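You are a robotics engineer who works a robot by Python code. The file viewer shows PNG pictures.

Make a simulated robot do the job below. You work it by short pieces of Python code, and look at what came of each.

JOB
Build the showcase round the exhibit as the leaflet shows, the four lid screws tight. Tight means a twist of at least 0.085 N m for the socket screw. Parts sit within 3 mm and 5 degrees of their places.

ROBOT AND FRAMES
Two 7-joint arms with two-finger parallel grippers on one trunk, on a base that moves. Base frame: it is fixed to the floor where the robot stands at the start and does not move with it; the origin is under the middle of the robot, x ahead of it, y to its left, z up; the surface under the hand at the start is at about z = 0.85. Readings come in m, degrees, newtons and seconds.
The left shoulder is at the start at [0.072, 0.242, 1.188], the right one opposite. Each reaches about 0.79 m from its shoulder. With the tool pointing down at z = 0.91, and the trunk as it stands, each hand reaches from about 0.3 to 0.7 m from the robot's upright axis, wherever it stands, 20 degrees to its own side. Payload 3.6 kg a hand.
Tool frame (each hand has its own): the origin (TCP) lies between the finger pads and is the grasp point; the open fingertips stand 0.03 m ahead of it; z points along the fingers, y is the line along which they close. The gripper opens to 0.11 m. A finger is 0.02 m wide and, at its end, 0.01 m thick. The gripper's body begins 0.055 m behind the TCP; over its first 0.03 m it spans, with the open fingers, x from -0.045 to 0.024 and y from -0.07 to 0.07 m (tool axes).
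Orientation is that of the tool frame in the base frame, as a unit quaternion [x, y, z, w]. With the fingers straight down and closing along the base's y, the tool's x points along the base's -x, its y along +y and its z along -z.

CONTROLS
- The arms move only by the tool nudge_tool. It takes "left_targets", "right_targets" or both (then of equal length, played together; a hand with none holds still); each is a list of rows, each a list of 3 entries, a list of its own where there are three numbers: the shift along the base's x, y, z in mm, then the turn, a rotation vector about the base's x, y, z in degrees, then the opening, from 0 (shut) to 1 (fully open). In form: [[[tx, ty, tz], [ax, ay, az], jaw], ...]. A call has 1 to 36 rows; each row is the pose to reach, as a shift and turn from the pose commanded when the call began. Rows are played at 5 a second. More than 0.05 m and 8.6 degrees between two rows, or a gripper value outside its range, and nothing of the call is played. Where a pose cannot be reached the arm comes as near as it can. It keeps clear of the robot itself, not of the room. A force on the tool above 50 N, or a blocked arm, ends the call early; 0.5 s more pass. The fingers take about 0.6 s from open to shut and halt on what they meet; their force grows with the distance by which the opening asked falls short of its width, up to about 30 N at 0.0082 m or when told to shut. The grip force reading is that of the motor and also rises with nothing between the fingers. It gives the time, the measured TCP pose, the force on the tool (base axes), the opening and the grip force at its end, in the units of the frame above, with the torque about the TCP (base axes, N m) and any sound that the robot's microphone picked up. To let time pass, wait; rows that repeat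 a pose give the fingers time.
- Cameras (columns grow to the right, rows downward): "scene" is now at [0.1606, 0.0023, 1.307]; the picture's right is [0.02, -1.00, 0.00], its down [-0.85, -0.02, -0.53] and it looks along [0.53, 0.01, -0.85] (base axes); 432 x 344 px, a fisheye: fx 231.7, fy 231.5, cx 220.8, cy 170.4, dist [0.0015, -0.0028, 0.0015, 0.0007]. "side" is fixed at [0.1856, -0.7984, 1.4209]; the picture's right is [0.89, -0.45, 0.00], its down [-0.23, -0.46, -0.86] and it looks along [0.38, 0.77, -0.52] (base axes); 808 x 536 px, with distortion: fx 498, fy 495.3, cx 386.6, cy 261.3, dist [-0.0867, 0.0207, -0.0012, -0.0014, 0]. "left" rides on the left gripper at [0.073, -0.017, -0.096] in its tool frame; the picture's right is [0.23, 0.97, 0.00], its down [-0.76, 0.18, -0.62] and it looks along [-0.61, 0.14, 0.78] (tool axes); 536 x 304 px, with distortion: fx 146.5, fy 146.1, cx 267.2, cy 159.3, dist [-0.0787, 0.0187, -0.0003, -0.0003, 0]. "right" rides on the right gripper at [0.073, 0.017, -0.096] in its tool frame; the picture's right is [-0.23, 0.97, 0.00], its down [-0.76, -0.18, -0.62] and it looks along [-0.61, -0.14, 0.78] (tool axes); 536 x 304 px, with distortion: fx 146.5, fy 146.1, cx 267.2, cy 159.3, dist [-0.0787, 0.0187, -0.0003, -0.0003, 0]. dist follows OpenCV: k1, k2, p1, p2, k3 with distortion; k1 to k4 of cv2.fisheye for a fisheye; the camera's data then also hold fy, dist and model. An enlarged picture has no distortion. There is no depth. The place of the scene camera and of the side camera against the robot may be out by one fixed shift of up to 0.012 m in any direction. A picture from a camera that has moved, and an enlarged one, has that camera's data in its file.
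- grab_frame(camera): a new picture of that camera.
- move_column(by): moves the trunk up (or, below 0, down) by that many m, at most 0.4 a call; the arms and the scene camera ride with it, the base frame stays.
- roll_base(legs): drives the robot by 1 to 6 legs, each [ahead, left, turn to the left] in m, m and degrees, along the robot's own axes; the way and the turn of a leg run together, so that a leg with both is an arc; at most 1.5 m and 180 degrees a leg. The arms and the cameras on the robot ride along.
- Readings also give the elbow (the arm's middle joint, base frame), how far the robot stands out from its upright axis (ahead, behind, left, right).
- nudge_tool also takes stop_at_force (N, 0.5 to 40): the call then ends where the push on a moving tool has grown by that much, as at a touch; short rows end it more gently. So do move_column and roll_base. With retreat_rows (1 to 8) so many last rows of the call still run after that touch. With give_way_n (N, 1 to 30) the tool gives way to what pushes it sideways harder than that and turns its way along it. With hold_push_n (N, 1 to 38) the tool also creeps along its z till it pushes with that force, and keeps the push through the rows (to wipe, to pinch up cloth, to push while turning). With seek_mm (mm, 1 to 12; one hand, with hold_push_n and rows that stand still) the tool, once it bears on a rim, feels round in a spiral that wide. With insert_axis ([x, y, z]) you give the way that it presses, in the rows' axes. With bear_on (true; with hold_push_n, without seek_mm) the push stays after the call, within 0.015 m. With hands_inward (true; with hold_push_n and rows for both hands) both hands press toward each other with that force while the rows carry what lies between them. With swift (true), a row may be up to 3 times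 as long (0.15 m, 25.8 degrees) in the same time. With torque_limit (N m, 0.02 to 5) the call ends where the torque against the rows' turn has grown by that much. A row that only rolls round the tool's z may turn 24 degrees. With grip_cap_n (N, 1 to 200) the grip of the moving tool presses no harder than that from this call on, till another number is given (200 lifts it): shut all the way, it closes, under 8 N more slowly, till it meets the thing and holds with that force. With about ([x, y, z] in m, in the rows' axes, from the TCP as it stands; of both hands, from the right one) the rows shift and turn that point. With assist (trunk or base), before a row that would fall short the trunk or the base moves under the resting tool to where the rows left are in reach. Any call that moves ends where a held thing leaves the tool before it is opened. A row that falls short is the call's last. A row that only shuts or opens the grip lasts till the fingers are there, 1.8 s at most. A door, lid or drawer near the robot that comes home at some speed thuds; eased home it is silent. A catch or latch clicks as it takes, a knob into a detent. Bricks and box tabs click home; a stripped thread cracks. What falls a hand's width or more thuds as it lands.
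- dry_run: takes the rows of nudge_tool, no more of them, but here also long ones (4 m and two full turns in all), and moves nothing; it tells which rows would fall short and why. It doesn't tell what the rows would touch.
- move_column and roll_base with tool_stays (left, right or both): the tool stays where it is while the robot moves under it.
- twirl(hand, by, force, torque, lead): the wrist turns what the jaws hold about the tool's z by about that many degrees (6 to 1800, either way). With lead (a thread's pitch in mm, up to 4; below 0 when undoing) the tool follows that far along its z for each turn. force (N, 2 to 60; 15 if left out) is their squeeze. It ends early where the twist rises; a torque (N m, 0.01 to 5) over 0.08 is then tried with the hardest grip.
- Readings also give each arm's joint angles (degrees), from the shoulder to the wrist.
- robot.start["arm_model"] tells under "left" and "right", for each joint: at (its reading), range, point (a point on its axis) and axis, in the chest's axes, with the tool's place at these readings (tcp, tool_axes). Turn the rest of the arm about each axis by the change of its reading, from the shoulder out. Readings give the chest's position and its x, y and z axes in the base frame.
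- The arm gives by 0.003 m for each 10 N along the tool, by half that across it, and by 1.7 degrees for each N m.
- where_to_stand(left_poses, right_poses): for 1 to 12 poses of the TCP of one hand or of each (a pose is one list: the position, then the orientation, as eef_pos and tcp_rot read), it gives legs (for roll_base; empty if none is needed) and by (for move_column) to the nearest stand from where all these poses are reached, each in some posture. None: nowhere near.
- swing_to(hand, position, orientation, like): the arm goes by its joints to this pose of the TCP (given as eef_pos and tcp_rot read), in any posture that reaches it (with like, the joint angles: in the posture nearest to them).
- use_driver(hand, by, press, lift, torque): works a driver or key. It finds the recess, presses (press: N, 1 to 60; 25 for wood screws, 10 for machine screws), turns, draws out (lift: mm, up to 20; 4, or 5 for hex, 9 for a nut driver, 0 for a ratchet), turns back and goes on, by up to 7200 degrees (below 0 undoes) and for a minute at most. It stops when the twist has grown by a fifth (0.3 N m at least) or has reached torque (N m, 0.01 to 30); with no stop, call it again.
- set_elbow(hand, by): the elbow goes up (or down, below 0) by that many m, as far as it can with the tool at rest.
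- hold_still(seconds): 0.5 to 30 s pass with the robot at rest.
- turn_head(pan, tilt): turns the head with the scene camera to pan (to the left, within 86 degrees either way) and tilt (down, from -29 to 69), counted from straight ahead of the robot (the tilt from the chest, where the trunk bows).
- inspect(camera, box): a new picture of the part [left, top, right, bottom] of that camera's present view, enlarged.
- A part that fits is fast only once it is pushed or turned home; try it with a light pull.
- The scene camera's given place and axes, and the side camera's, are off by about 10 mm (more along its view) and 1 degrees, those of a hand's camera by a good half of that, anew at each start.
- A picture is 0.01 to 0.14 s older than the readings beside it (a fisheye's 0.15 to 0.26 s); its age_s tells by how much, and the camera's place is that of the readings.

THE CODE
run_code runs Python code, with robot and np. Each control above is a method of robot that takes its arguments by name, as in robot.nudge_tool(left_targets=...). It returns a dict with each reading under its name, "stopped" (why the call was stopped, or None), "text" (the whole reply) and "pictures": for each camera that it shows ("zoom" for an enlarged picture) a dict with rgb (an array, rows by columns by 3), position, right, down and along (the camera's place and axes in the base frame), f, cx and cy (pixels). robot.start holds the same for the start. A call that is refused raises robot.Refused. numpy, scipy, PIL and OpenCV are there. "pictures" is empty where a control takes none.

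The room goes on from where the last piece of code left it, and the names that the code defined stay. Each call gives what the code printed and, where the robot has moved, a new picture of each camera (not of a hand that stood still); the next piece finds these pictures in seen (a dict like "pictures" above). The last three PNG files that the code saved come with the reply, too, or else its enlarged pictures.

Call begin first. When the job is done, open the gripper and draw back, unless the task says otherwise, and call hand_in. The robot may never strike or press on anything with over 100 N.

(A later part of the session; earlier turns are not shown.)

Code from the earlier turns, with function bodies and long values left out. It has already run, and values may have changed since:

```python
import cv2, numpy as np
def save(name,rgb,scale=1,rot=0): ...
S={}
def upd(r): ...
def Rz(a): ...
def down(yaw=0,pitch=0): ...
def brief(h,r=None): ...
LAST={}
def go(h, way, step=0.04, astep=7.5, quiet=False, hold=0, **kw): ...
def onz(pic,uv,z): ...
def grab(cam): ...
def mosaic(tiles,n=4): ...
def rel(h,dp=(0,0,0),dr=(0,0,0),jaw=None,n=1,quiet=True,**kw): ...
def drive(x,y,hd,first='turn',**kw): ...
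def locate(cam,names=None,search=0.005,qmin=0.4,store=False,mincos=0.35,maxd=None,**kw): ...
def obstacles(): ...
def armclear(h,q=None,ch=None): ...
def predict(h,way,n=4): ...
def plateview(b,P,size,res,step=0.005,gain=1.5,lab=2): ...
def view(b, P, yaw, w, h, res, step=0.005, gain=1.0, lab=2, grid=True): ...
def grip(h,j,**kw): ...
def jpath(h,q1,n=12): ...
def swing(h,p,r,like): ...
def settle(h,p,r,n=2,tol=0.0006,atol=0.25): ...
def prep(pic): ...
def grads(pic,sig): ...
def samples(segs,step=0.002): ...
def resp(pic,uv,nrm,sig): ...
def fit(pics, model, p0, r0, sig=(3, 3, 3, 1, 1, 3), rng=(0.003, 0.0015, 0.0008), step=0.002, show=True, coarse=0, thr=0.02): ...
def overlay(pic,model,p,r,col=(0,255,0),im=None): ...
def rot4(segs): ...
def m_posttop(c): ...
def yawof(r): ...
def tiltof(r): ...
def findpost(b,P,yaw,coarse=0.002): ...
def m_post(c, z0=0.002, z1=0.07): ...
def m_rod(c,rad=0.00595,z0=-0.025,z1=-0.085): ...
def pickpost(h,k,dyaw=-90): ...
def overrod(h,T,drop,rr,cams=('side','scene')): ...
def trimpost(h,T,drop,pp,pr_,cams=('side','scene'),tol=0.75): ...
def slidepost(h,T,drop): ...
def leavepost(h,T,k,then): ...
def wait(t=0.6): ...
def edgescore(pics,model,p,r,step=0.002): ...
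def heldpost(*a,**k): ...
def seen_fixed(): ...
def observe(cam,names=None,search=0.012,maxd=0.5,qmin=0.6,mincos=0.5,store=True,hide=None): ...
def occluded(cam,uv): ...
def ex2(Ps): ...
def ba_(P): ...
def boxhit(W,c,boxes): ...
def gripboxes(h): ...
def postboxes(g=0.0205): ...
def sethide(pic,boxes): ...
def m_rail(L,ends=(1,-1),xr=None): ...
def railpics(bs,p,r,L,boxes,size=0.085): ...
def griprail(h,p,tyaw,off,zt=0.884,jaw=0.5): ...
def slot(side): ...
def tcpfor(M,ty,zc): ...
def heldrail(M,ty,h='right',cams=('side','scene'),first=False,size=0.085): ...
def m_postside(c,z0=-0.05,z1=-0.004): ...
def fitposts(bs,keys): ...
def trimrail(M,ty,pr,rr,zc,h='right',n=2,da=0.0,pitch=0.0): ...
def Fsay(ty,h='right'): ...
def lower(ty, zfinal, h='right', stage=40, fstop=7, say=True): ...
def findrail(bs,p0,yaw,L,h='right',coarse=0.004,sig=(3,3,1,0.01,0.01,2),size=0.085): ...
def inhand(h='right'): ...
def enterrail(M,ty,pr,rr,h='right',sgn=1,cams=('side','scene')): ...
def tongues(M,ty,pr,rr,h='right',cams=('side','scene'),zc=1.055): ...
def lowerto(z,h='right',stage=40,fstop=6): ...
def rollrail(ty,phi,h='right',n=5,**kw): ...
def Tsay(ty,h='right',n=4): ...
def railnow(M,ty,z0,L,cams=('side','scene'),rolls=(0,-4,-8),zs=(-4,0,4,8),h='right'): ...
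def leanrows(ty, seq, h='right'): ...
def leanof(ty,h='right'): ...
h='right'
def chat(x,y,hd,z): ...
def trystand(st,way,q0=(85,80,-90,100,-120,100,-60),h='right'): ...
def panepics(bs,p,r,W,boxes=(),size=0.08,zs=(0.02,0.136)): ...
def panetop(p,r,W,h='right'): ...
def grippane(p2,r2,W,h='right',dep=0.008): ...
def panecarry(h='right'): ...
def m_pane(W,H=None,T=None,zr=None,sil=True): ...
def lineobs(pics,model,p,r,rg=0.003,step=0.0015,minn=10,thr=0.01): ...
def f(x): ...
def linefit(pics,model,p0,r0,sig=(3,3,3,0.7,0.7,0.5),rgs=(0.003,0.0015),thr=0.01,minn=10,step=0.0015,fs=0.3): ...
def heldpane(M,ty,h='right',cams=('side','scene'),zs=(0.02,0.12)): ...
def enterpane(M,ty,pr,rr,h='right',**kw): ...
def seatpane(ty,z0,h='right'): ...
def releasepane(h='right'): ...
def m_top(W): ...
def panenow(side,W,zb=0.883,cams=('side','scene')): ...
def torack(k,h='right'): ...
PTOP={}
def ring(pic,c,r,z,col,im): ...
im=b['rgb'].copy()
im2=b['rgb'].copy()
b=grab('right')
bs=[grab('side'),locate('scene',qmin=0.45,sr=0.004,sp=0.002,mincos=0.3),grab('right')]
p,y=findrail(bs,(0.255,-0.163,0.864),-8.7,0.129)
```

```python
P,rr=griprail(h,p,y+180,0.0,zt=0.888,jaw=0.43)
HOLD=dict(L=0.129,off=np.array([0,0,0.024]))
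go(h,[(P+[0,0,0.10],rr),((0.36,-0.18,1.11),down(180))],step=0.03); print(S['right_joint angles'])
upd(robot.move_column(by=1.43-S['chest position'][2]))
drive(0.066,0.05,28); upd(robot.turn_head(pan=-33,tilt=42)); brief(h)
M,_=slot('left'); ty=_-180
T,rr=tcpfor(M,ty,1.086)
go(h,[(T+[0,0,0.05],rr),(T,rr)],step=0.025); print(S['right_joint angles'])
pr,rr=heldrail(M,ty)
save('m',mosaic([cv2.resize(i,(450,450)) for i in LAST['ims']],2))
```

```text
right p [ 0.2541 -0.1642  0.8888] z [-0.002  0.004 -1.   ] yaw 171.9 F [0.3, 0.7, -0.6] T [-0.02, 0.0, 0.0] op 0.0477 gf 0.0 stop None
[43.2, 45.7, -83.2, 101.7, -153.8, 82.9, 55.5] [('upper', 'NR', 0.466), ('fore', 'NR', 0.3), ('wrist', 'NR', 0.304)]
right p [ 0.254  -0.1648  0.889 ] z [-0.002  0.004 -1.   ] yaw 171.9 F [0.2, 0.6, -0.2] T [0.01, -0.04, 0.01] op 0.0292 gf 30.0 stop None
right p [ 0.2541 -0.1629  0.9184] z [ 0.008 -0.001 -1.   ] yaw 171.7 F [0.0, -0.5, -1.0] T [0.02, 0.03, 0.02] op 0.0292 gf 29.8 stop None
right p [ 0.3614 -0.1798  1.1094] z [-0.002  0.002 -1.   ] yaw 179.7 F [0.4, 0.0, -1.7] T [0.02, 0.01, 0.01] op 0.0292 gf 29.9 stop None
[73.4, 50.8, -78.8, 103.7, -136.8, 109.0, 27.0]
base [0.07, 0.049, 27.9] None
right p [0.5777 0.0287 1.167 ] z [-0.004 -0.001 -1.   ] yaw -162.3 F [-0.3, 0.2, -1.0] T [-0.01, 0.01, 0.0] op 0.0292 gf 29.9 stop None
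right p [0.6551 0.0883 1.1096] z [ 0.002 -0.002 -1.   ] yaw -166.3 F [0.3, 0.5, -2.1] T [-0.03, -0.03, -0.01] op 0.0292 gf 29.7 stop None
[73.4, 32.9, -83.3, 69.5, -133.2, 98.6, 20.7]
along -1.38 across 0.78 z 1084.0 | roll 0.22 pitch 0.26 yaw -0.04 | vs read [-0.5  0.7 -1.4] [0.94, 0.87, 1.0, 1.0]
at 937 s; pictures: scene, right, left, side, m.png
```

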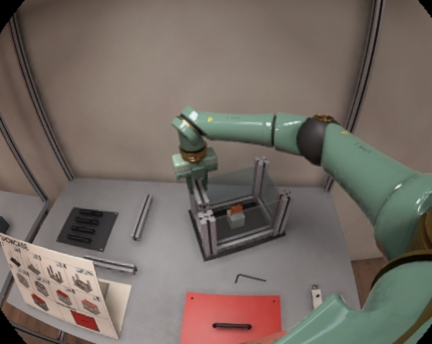

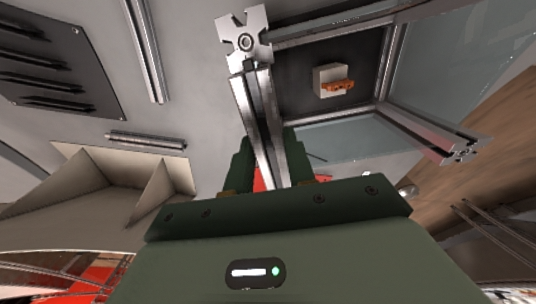

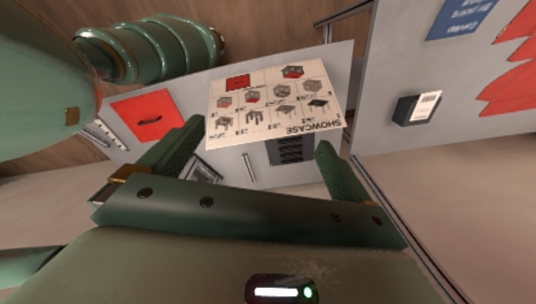

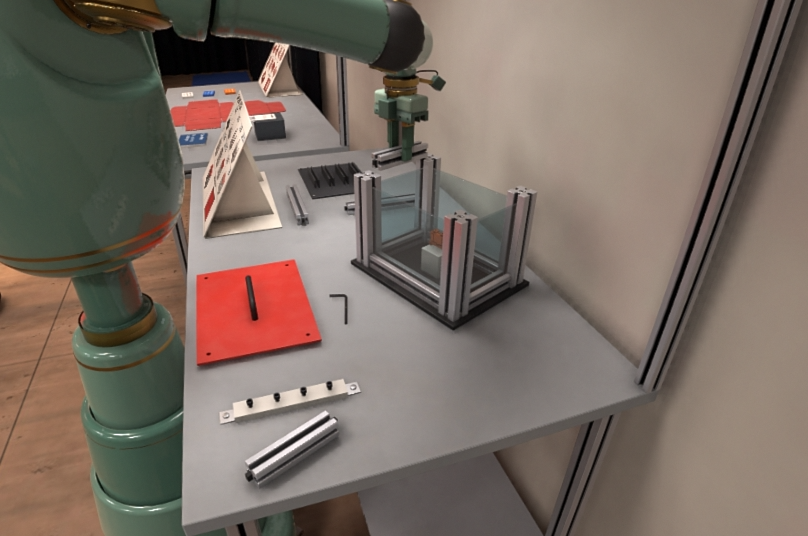

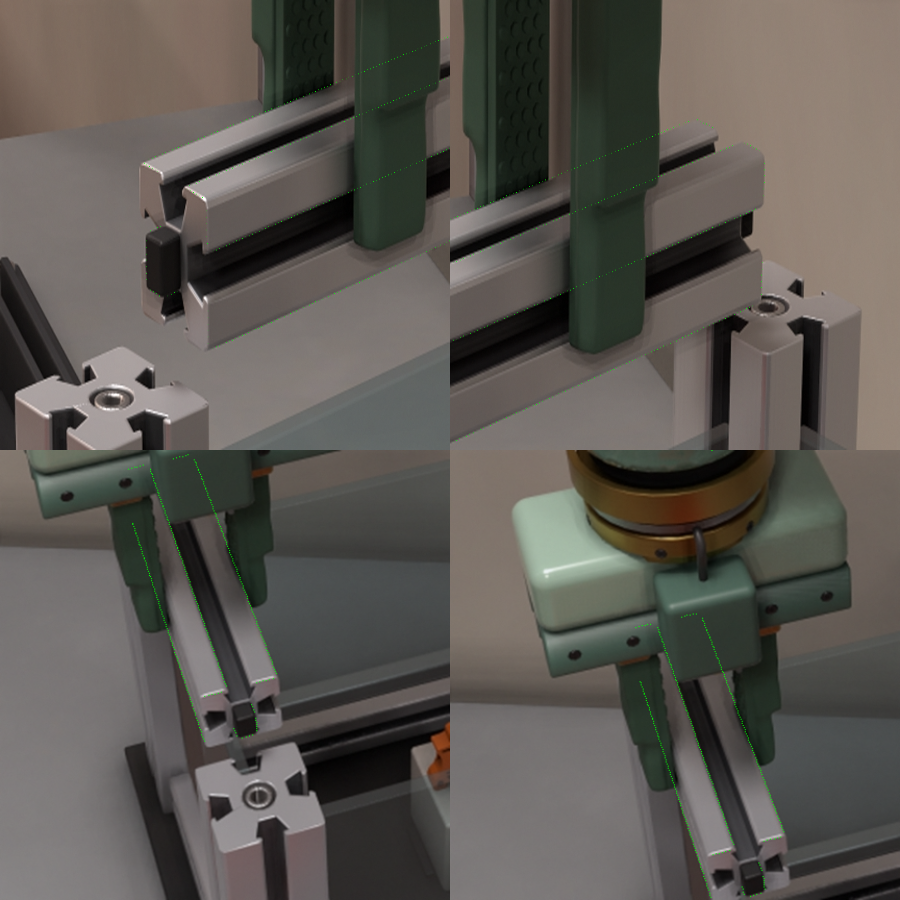

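```python
ok,pr,rr=enterrail(M,ty,pr,rr)
print(ok,S['right_joint angles'])
if ok:
    ok,pr,rr=tongues(M,ty,pr,rr,zc=1.057); print(ok)
save('m',mosaic([cv2.resize(i,(450,450)) for i in LAST['ims']],2))
```

```text
along -1.87 across -0.74 z 1082.8 | roll -0.15 pitch 2.89 yaw 0.09 | vs read [-0.  -0.3 -1.6] [0.93, 0.88, 0.98, 0.98]
along -1.34 across 0.00 z 1075.6 | roll -0.05 pitch 2.90 yaw 0.06 | vs read [-1.6 -0.  -0.5] [0.9, 0.87, 0.99, 0.98]
F along/across/up [ 0.13 -0.05 -1.38] T [-0.01 -0.01 -0.04]
F along/across/up [-0.03  0.05 -0.95] T [-0.02 -0.01  0.02]
along 0.32 across 0.38 z 1071.7 | roll -0.21 pitch 0.02 yaw -0.00 | vs read [0.1 0.4 0.1] [0.92, 0.86, 0.97, 0.97]
highest lower corner -4.3 None
True [71.9, 32.6, -83.1, 68.8, -133.0, 97.0, 21.0]
along 0.37 across -0.40 z 1068.9 | roll -0.17 pitch -0.02 yaw -0.02 | vs read [-0.2  0.8 -1.6] [0.93, 0.85, 1.0, 0.99]
F along/across/up [-0.17 -0.04 -1.05] T [-0.04  0.01  0.  ]
along 0.60 across -0.02 z 1057.4 | roll -0.24 pitch 0.01 yaw -0.03 | vs read [-1.3  1.  -0.9] [0.92, 0.89, 1.0, 1.0]
None
True
at 951 s; pictures: scene, right, side, m.png
```

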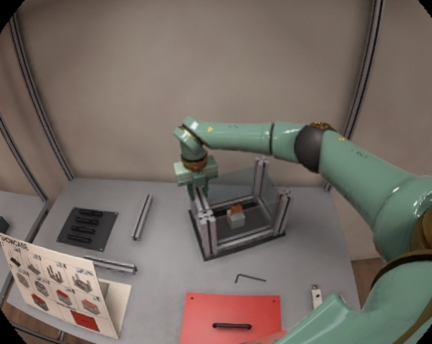

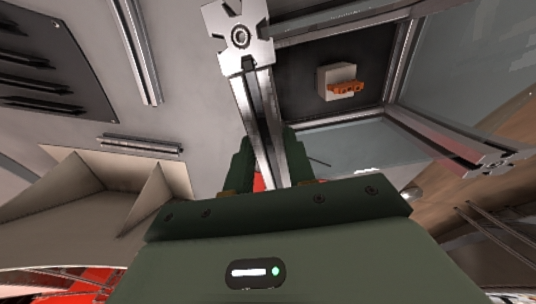

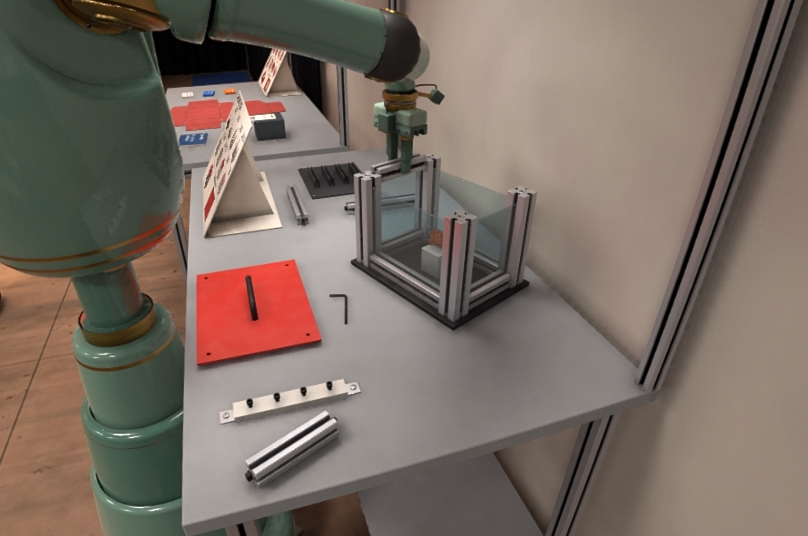

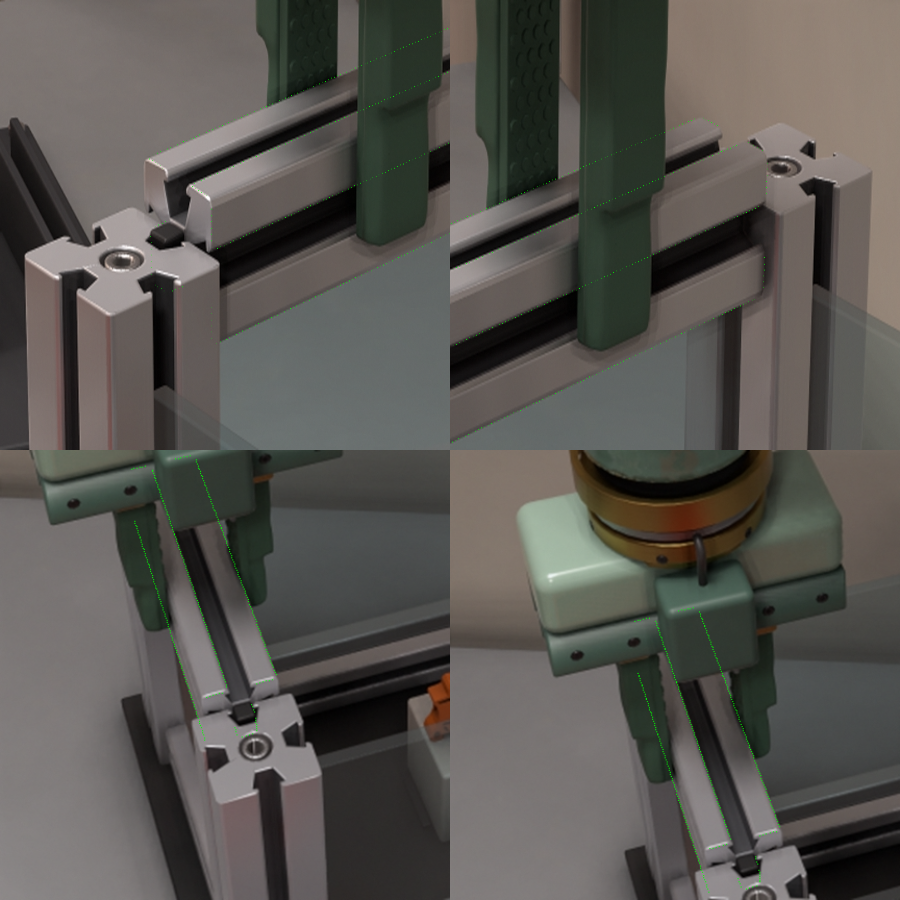

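```python
def seatupper(side,M,ty,pr,rr,h='right'):
    F=Rz(ty); uy=F.apply([0,1,0]); want=np.clip(F.inv().apply(PTOP[side][0]-M)[1]*1000,-0.8,0.8); e=F.inv().apply(pr-M)[1]*1000
    print('want',round(want,2),'is',round(e,2))
    rel(h,uy*(want-e)+[0,0,(1.0415-pr[2])*1000],n=14,stop_at_force=5) if abs(want-e)<0.5 else (rel(h,uy*(want-e)+[0,0,-1.2],n=2,stop_at_force=5),rel(h,[0,0,(1.0425-pr[2])*1000],n=14,stop_at_force=5))
    st=S['stopped']; Fsay(ty); pr,rr=heldrail(M,ty); print(bool(st)); return pr,rr
pr,rr=seatupper('left',M,ty,pr,rr)
save('m',mosaic([cv2.resize(i,(450,450)) for i in LAST['ims']],2))
```

```text
want -0.8 is -0.02
F along/across/up [-0.09  0.85 -0.99] T [ 0.04  0.01 -0.02]
along -0.49 across -0.65 z 1045.6 | roll -0.08 pitch 0.08 yaw -0.15 | vs read [ 0.1  1.4 -2.5] [0.95, 0.92, 0.98, 0.99]
True
at 956 s; pictures: scene, right, side, m.png
```

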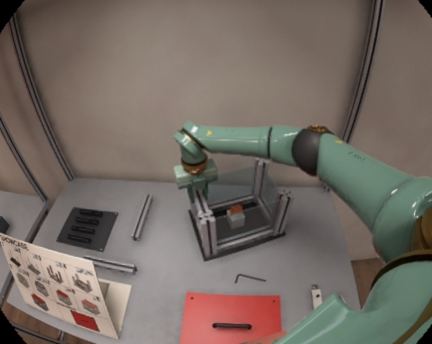

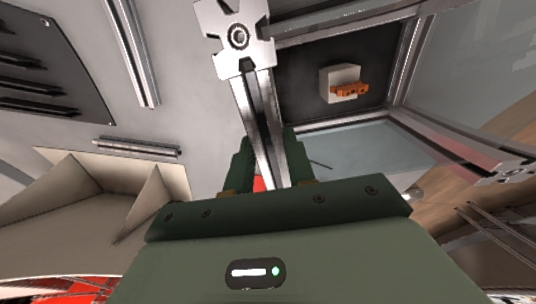

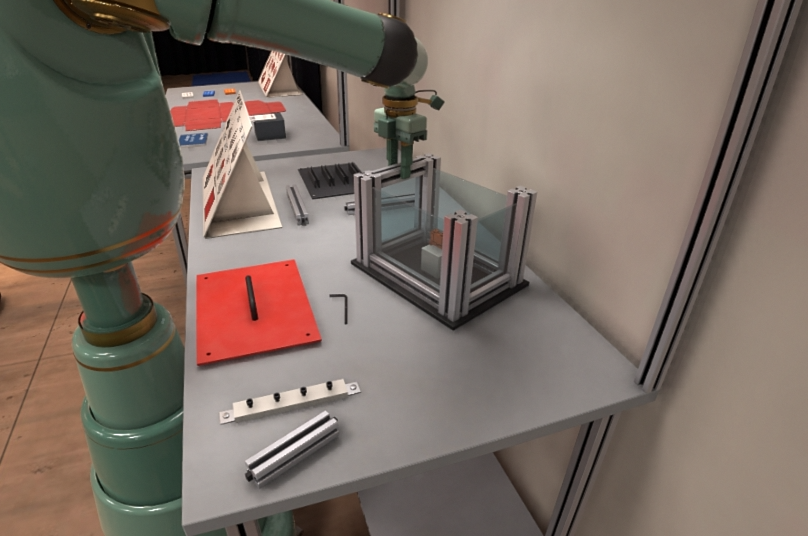

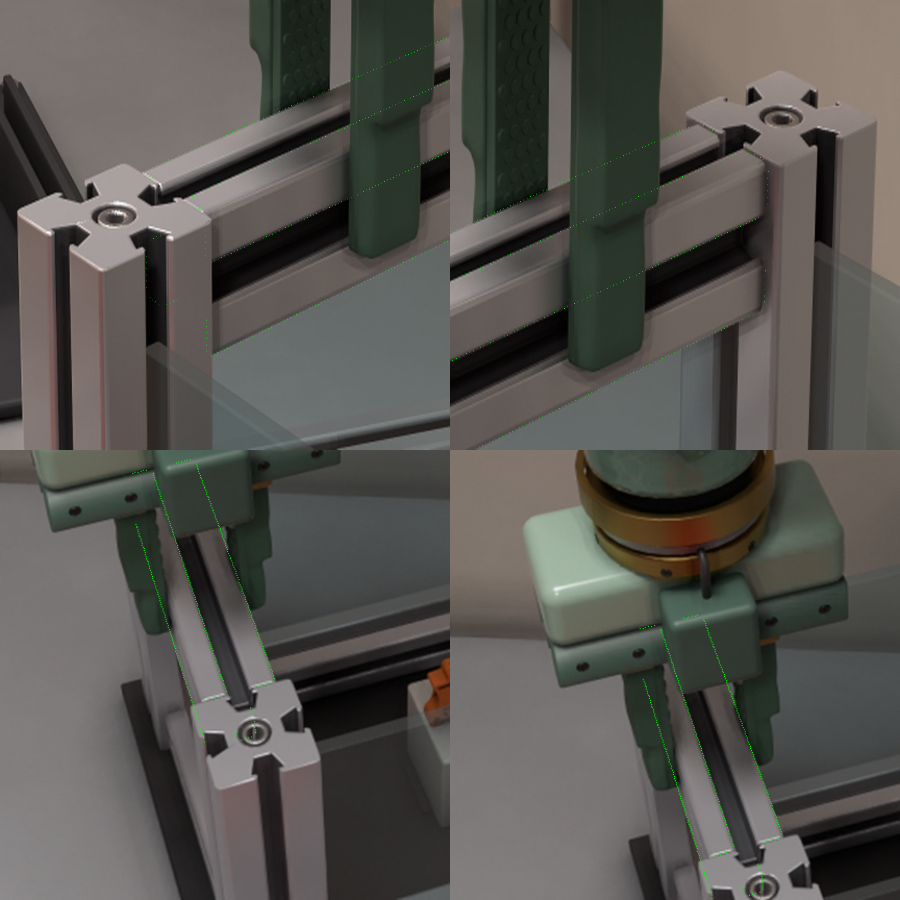

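```python
def releaserail(h='right'):
    grip(h,0.40); wait(0.5); rel(h,(0,0,35),n=5,stop_at_force=4); print(S['stopped']); rel(h,(0,0,75),n=3); wait(0.5)
releaserail(); railnow(M,ty,1.0455,0.129,rolls=(0,),zs=(0,))
save('m0',mosaic([cv2.resize(i,(400,400)) for i in LAST['ims']],4))
go(h,[((0.60,-0.09,1.19),down(-150))],step=0.035,quiet=True)
drive(-0.10,0.0,10,first='move')
upd(robot.move_column(by=1.37-S['chest position'][2])); upd(robot.turn_head(pan=-35,tilt=50)); brief(h); print(S['right_joint angles'])
go(h,[((0.30,-0.32,1.08),down(-163.5),0.5),((0.269,-0.336,1.0),down(-163.5))],step=0.03); print(S['right_joint angles'],S['right_elbow']); wait(0.5)
bs=[grab('side'),locate('scene',qmin=0.45,sr=0.004,sp=0.002,mincos=0.3),grab('right')]
p,y=findrail(bs,(0.269,-0.336,0.864),16.5,0.129)
save('m',mosaic([cv2.resize(i,(400,400)) for i in LAST['ims']],3))
```

```text
right p [0.6542 0.0899 1.0721] z [-0.004  0.002 -1.   ] yaw -166.3 F [1.2, -0.4, 0.3] T [0.0, -0.01, -0.01] op 0.0444 gf 0.1 stop None
None
rail along/across [-0.   -0.51] z 1045.4 roll/pitch/yaw [-0.04 -0.02 -0.11] [0.93, 0.92, 0.97, 0.99]
base [-0.0995, -0.0, 10.0] None
right p [ 0.3639 -0.2961  1.1326] z [ 0.002 -0.002 -1.   ] yaw -168.1 F [-0.1, -0.1, -0.1] T [0.0, 0.02, -0.02] op 0.0444 gf 0.0 stop None
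[69.6, 69.7, -71.8, 108.6, -133.4, 109.2, 0.6]
right p [ 0.2678 -0.3365  1.0015] z [-0.006  0.001 -1.   ] yaw -163.6 F [0.7, -0.3, -0.1] T [-0.01, -0.01, -0.01] op 0.0552 gf 0.0 stop None
[47.3, 80.3, -77.6, 117.5, -134.1, 78.1, 12.6] [0.0847, -0.5202, 1.3191]
scene view shift [-2.43  0.36  1.01] turn [0.05 0.08 0.01] ['lid1 0.30', 'lid2 0.18', 'lid3 0.20', 'lid4 0.24', 'tNL 0.47', 'tFL 0.11', 'tNR 0.30', 'tFR 0.18']
rail [ 270.6 -339.9  863.3] 15.89 [0.83, 0.86, 0.78, 0.79, 0.93, 0.92]
at 969 s; pictures: scene, right, left, side, m0.png, m.png
```

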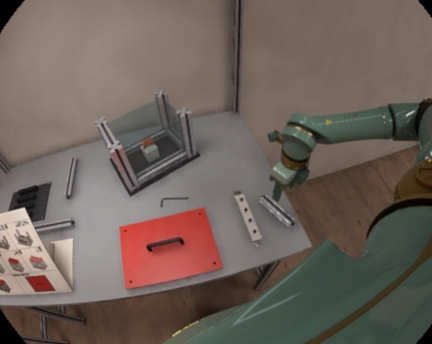

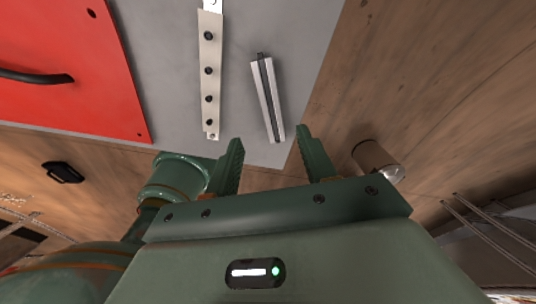

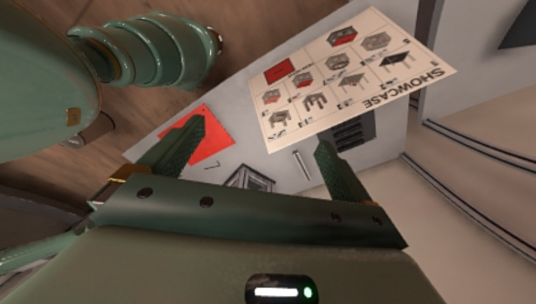

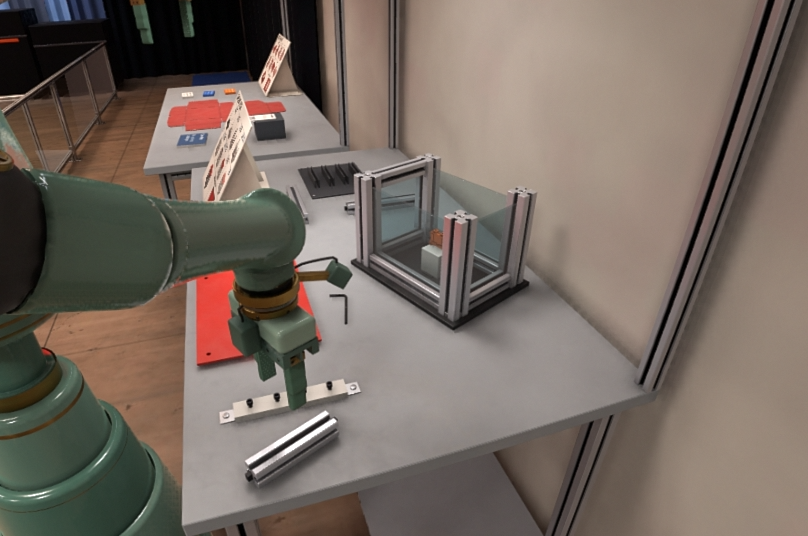

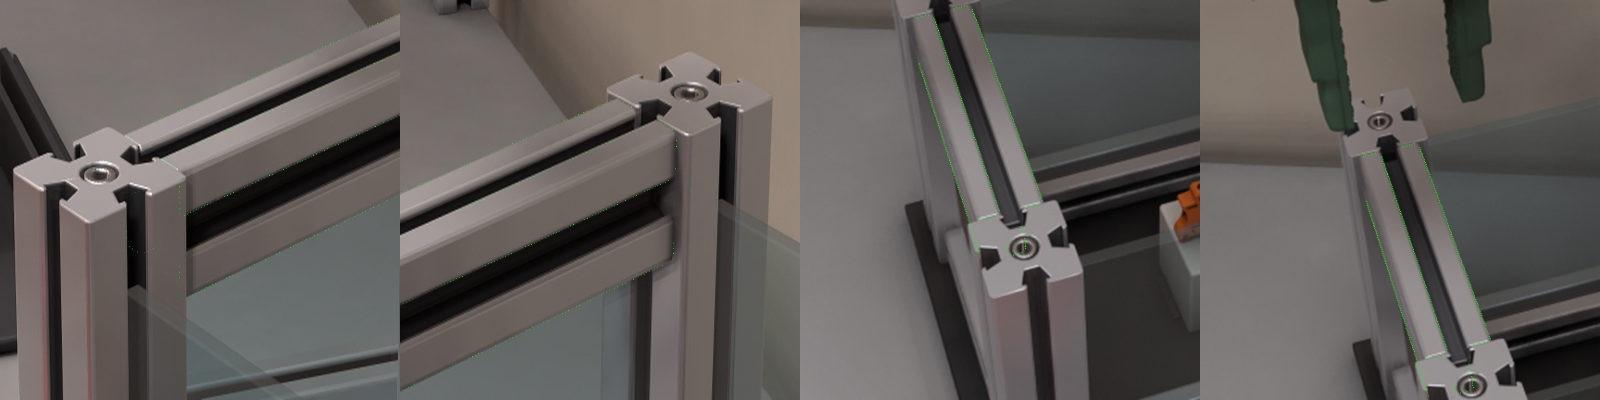

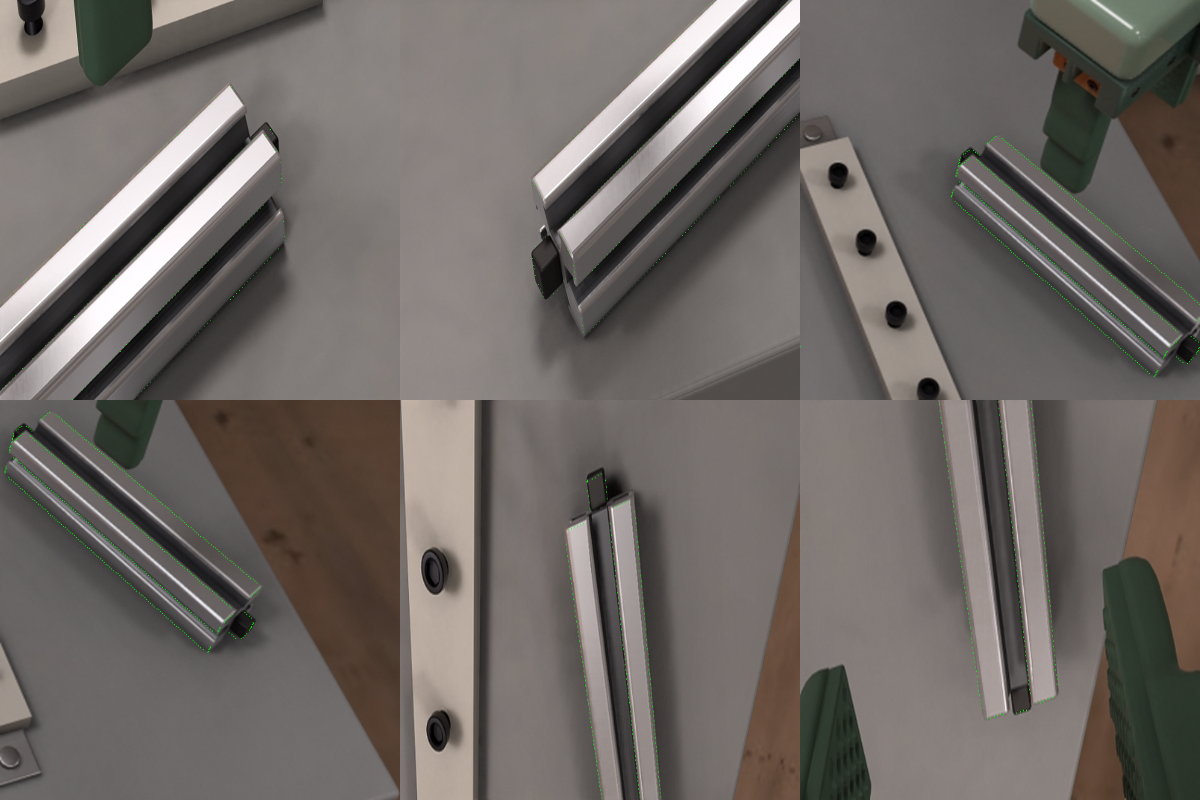

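```python
P,rr=griprail(h,p,y-180,0.0,zt=0.888,jaw=0.48)
HOLD=dict(L=0.129,off=np.array([0,0,0.024]))
go(h,[(P+[0,0,0.08],rr),((0.38,-0.27,1.11),down(180))],step=0.03); print(S['right_joint angles'])
upd(robot.move_column(by=1.43-S['chest position'][2]))
drive(0.066,0.05,28); upd(robot.turn_head(pan=-38,tilt=42)); brief(h)
M,ty=slot('right')
T,rr=tcpfor(M,ty,1.086)
go(h,[(T+[0,0,0.05],rr),(T,rr)],step=0.025); print(S['right_joint angles'])
pr,rr=heldrail(M,ty)
save('m',mosaic([cv2.resize(i,(450,450)) for i in LAST['ims']],2))
```

```text
right p [ 0.271  -0.3389  0.8868] z [ 0.003  0.005 -1.   ] yaw -163.9 F [-0.8, 0.8, 1.0] T [-0.01, 0.0, -0.03] op 0.0533 gf 0.1 stop None
[37.3, 68.5, -80.4, 99.7, -137.0, 62.7, 16.6] [('upper', 'NR', 0.558), ('fore', 'NR', 0.32), ('wrist', 'NR', 0.324)]
right p [ 0.271  -0.3387  0.8869] z [ 0.001  0.004 -1.   ] yaw -163.9 F [0.3, 0.8, -0.1] T [-0.02, 0.02, 0.0] op 0.0295 gf 29.7 stop None
right p [ 0.2696 -0.3391  0.917 ] z [-0.001 -0.004 -1.   ] yaw -164.5 F [0.4, -0.3, -1.4] T [0.01, 0.01, -0.01] op 0.0295 gf 30.5 stop None
right p [ 0.38   -0.2705  1.1101] z [ 0.006 -0.002 -1.   ] yaw -179.8 F [-0.5, -0.3, -1.1] T [0.0, 0.0, 0.03] op 0.0295 gf 30.4 stop None
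[69.3, 64.0, -73.8, 104.5, -134.9, 106.9, 15.2]
base [0.067, 0.047, 28.0] None
right p [ 0.6047 -0.0611  1.1717] z [ 0.008 -0.001 -1.   ] yaw -161.9 F [-1.1, -0.6, -1.1] T [0.02, -0.01, 0.01] op 0.0295 gf 29.8 stop None
right p [ 0.7138 -0.1536  1.11  ] z [ 0.002  0.002 -1.   ] yaw -166.1 F [0.1, 0.2, -0.8] T [0.02, -0.02, 0.04] op 0.0295 gf 29.8 stop None
[64.0, 59.1, -71.9, 68.4, -129.6, 95.8, -6.8]
along -0.03 across -0.60 z 1088.1 | roll 0.24 pitch -0.07 yaw 0.15 | vs read [0.7 0.5 1.9] [0.89, 0.87, 0.82, 0.82]
at 986 s; pictures: scene, right, left, side, m.png
```

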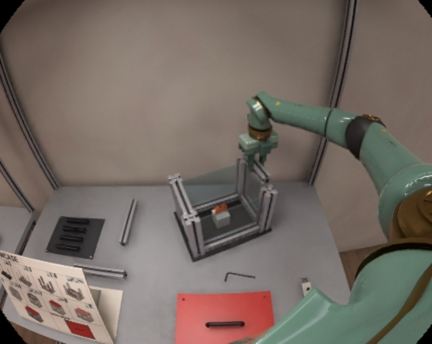

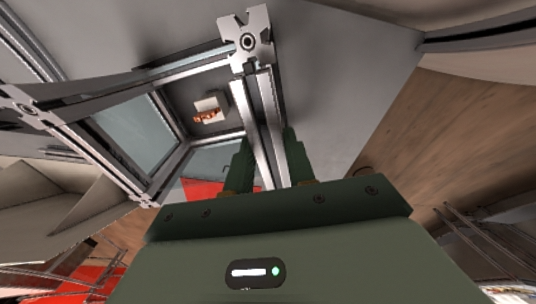

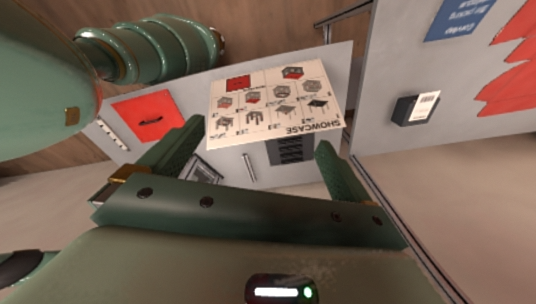

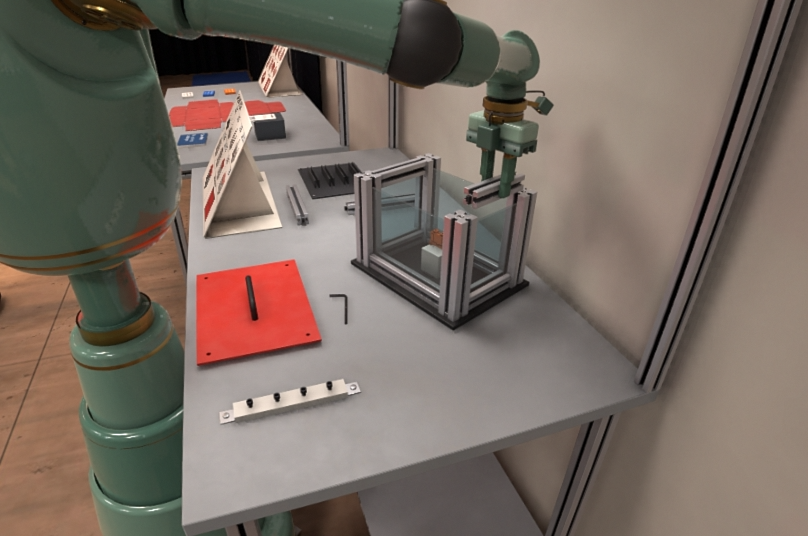

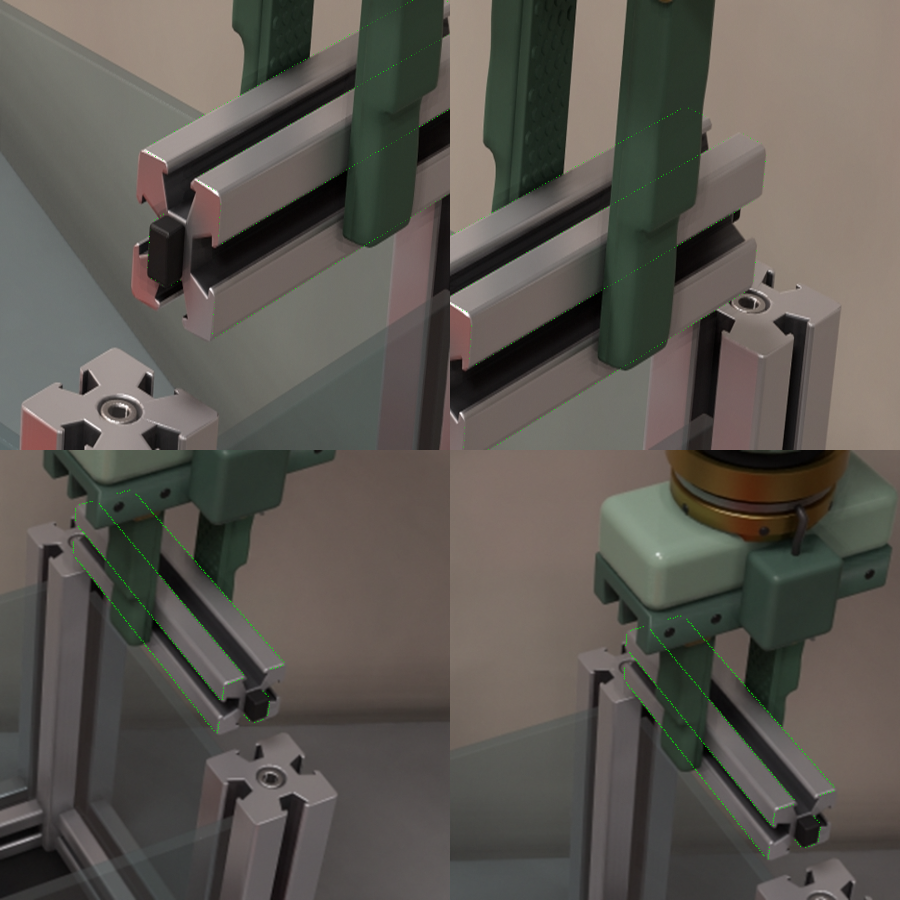

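```python
HOLD['off']=np.array([0,0,0.0227])
def putupper(side,M,ty,pr,rr):
    ok,pr,rr=enterrail(M,ty,pr,rr); print(ok,S['right_joint angles'])
    if ok: ok,pr,rr=tongues(M,ty,pr,rr,zc=1.057); print(ok)
    if ok: pr,rr=seatupper(side,M,ty,pr,rr)
    save('m',mosaic([cv2.resize(i,(450,450)) for i in LAST['ims']],2)); return pr,rr
pr,rr=putupper('right',M,ty,pr,rr)
```

```text
along -2.70 across -0.26 z 1082.7 | roll -0.07 pitch 2.94 yaw -0.16 | vs read [ 1.  -0.4 -0. ] [0.91, 0.87, 0.84, 0.84]
along -1.42 across 0.49 z 1074.2 | roll -0.17 pitch 2.87 yaw -0.18 | vs read [0.7 0.5 1.1] [0.9, 0.87, 0.84, 0.82]
F along/across/up [-1.14 -0.22 -0.78] T [-0.03  0.01  0.01]
F along/across/up [-1.1   0.22 -1.19] T [ 0.    0.02 -0.05]
along 0.62 across -0.41 z 1071.1 | roll -0.15 pitch 0.46 yaw -0.13 | vs read [ 0.3 -0.4  0.5] [0.93, 0.86, 0.87, 0.88]
highest lower corner -4.4 None
True [61.6, 58.6, -71.2, 67.7, -128.8, 92.6, -5.6]
along 0.25 across 0.17 z 1069.7 | roll 0.16 pitch -0.55 yaw -0.07 | vs read [ 0.1 -0.5  0. ] [0.88, 0.88, 0.87, 0.87]
F along/across/up [-0.18  0.24 -0.98] T [0.02 0.   0.05]
along 0.21 across 0.47 z 1056.2 | roll 0.22 pitch -0.53 yaw -0.03 | vs read [ 2.  -0.4 -0.6] [0.91, 0.89, 0.89, 0.9]
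None
True
want -0.17 is 0.47
F along/across/up [-0.08  0.37  0.06] T [-0.02 -0.    0.02]
along 0.14 across 0.07 z 1045.4 | roll 0.14 pitch 0.00 yaw -0.02 | vs read [-0.   1.3  0.6] [0.93, 0.95, 0.94, 0.95]
True
at 1005 s; pictures: scene, right, side, m.png
```

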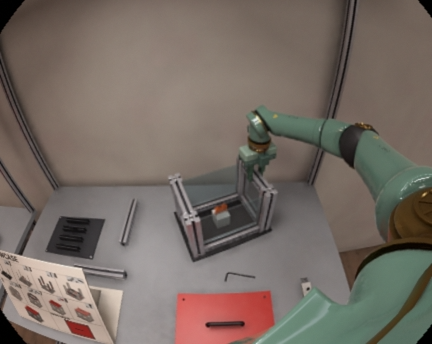

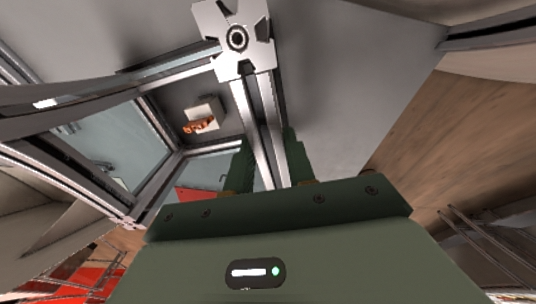

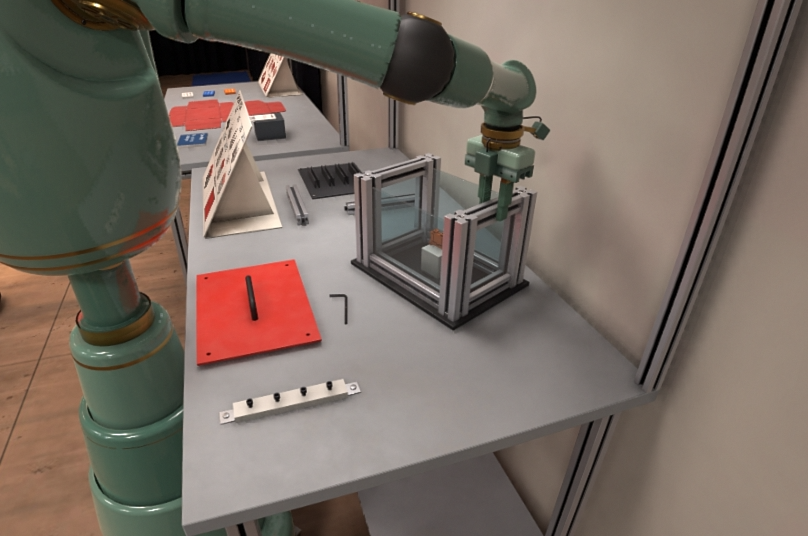

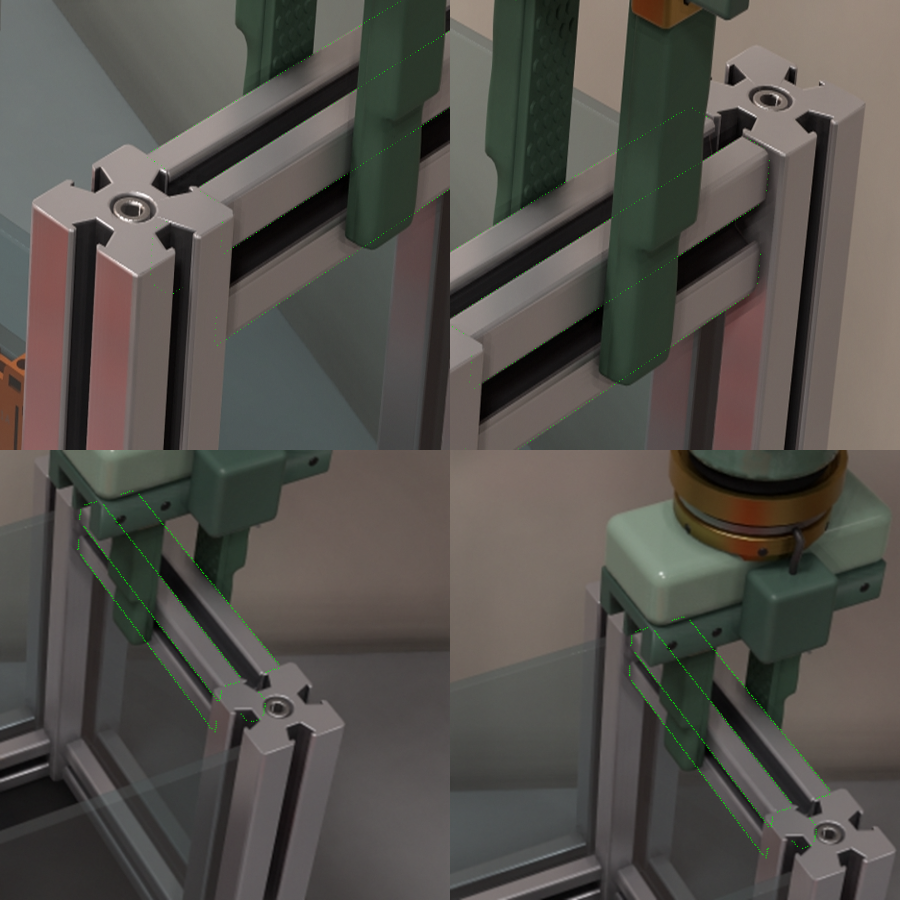

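```python
releaserail(); railnow(M,ty,1.0455,0.129,rolls=(0,),zs=(0,))
go(h,[((0.65,-0.08,1.20),down(-80),0.5)],step=0.035,quiet=True)
drive(0.088,0.24,52)
upd(robot.move_column(by=1.36-S['chest position'][2])); upd(robot.turn_head(pan=-42,tilt=42)); brief(h); print(S['right_joint angles'])
predict(h,[((0.733,0.324,1.10),down(-8)),((0.733,0.324,1.0),down(-8)),((0.733,0.324,0.888),down(-8))])
go(h,[((0.733,0.324,1.10),down(-8)),((0.733,0.324,1.02),down(-8))],step=0.03); print(S['right_joint angles'],armclear(h)); wait(0.5)
bs=[grab('side'),locate('scene',qmin=0.45,sr=0.004,sp=0.002,mincos=0.3),grab('right')]
p,y=findrail(bs,(0.735,0.324,0.864),-8.3,0.209)
save('m',mosaic([cv2.resize(i,(400,400)) for i in LAST['ims']],3))
```

```text
right p [ 0.7131 -0.1551  1.0681] z [-0.007  0.005 -1.   ] yaw -166.3 F [-0.4, -0.4, -0.1] T [0.0, -0.03, 0.0] op 0.0443 gf 0.1 stop None
None
rail along/across [0.   0.08] z 1045.5 roll/pitch/yaw [ 0.31  0.02 -0.01] [0.94, 0.95, 0.93, 0.93]
base [0.0848, 0.2427, 52.1] None
right p [0.6741 0.3634 1.1298] z [ 0.001  0.006 -1.   ] yaw -56.1 F [0.8, -0.5, 0.9] T [-0.02, -0.04, -0.02] op 0.0553 gf 0.0 stop None
[80.6, 64.3, -82.0, 95.3, -128.9, 106.2, -75.0]
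[0.733 0.324 1.1  ] [  81.   67.  -88.   84. -123.   98. -132.] err 0.0000 ('upper', 'NL', 0.186)
[0.733 0.324 1.   ] [  69.   61.  -88.   76. -120.   83. -128.] err 0.0000 ('fore', 'FL', 0.138)
[0.733 0.324 0.888] [  57.   50.  -86.   56. -115.   68. -131.] err 0.0000 ('fore', 'FL', 0.092)
right p [0.7329 0.3251 1.0199] z [-0.002  0.    -1.   ] yaw -8.3 F [-0.1, 0.0, 0.1] T [-0.02, 0.02, 0.03] op 0.0553 gf 0.1 stop None
[71.2, 62.9, -87.7, 78.4, -121.1, 85.8, -128.5] [('upper', 'NL', 0.155), ('fore', 'FL', 0.15), ('wrist', 'FL', 0.155)]
scene view shift [ 1.98  0.23 -0.56] turn [0.01 0.01 0.04] ['tNL 0.16', 'tFL 0.18']
rail [736.2 325.1 864.6] -8.5 [0.64, 0.62, 0.82, 0.75, 0.98, 0.77]
at 1022 s; pictures: scene, right, left, side, m.png
```

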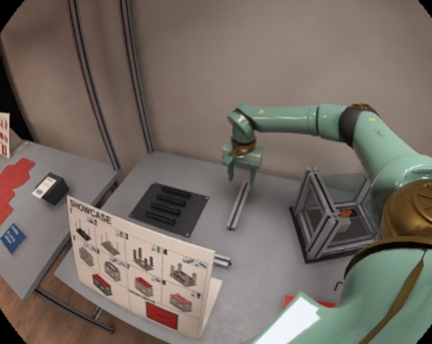

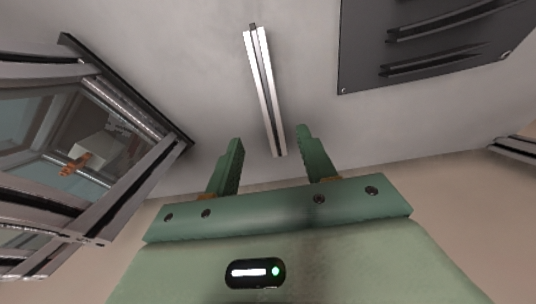

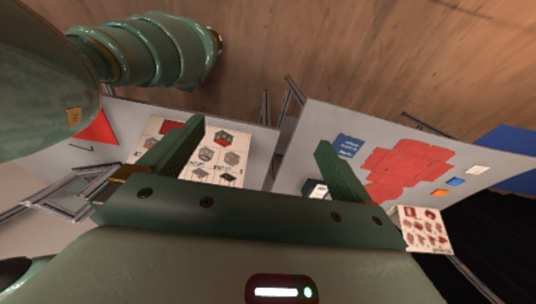

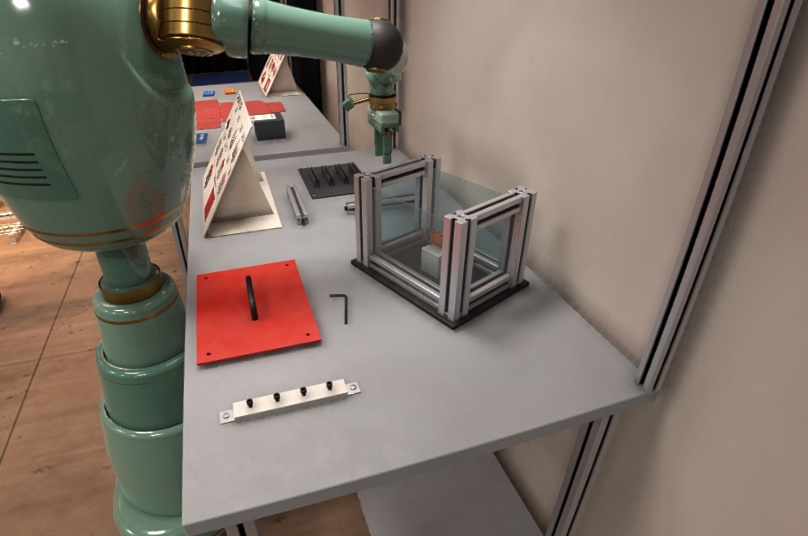

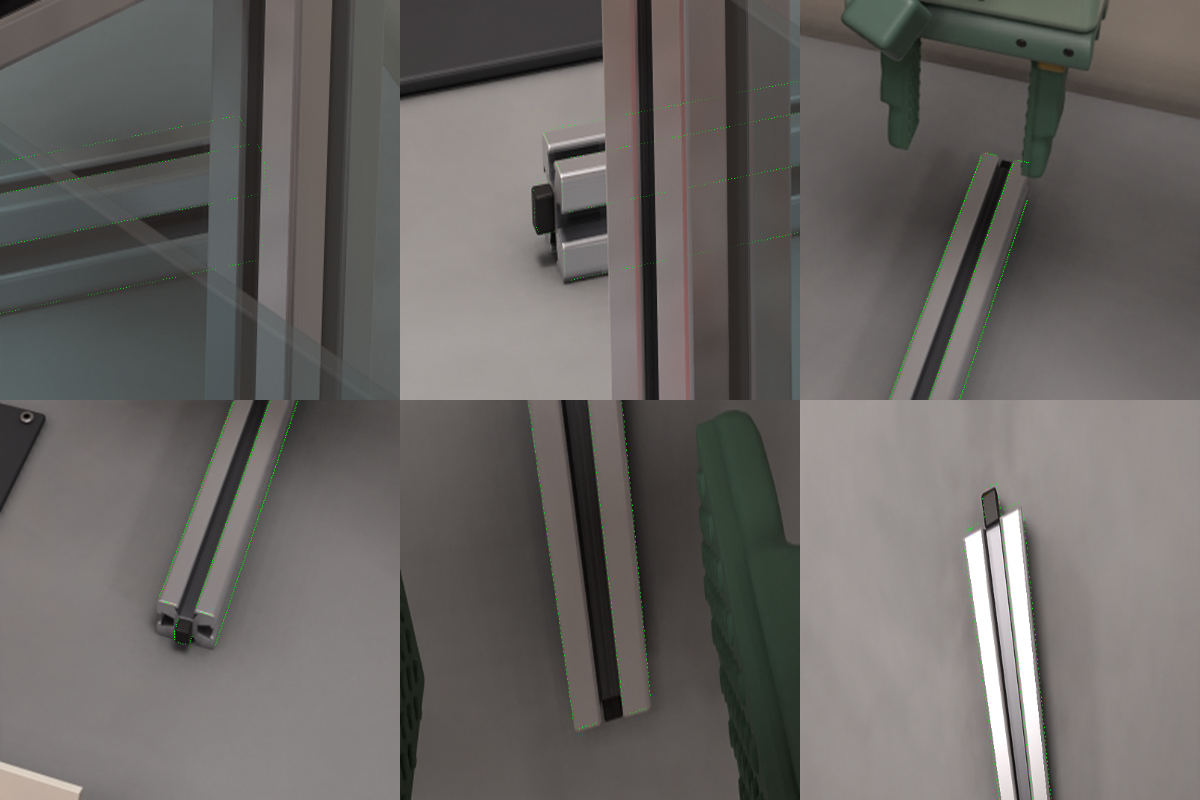

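```python
P,rr=griprail(h,p,y,0.0,zt=0.886)
HOLD=dict(L=0.209,off=np.array([0,0,0.022]))
go(h,[(P+[0,0,0.20],rr),((0.68,0.31,1.11),down(-55))],step=0.03); print(S['right_joint angles'])
upd(robot.move_column(by=1.42-S['chest position'][2]))
drive(0.072,0.08,36); upd(robot.turn_head(pan=-42,tilt=42)); brief(h)
M,ty=slot('far')
T,rr=tcpfor(M,ty,1.086)
go(h,[(T+[0,0,0.05],rr),(T,rr)],step=0.025); print(S['right_joint angles'])
pr,rr=heldrail(M,ty)
save('m',mosaic([cv2.resize(i,(450,450)) for i in LAST['ims']],2))
```

```text
right p [0.7357 0.3244 0.887 ] z [-0.002  0.    -1.   ] yaw -8.4 F [0.2, -0.3, 0.2] T [0.01, 0.01, -0.01] op 0.0553 gf 0.0 stop None
[56.7, 49.0, -86.0, 54.3, -114.6, 68.3, -132.5] [('upper', 'NL', 0.095), ('fore', 'FL', 0.091), ('wrist', 'FL', 0.142)]
right p [0.7353 0.3247 0.8874] z [-0.002  0.    -1.   ] yaw -8.4 F [-0.5, -1.0, 1.4] T [-0.05, -0.19, -0.08] op 0.0292 gf 30.1 stop None
right p [0.7371 0.3267 0.914 ] z [-0.002  0.    -1.   ] yaw -8.4 F [0.4, 0.0, -1.2] T [-0.01, -0.02, 0.02] op 0.0292 gf 29.4 stop None
right p [0.6814 0.3088 1.1115] z [ 0.003 -0.004 -1.   ] yaw -54.7 F [0.5, 0.2, -2.7] T [0.01, 0.04, 0.0] op 0.0292 gf 29.8 stop None
[77.2, 72.9, -82.6, 100.3, -127.3, 101.6, -77.4]
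base [0.0792, 0.0795, 35.9] None
right p [ 0.6607 -0.0209  1.1701] z [-0.002 -0.006 -1.   ] yaw -71.0 F [-0.9, 0.0, -1.9] T [-0.01, 0.03, 0.02] op 0.0292 gf 29.9 stop None
right p [ 0.7665 -0.0125  1.107 ] z [ 0.002 -0.001 -1.   ] yaw -76.4 F [-0.4, -0.3, -2.3] T [0.0, 0.02, -0.02] op 0.0292 gf 30.1 stop None
[69.2, 54.1, -75.0, 60.5, -129.4, 97.3, -91.7]
along -0.90 across 2.23 z 1084.3 | roll -0.49 pitch -0.02 yaw -0.30 | vs read [-1.4 -0.2  0.9] [0.87, 0.84, 0.88, 0.91]
at 1038 s; pictures: scene, right, left, side, m.png
```

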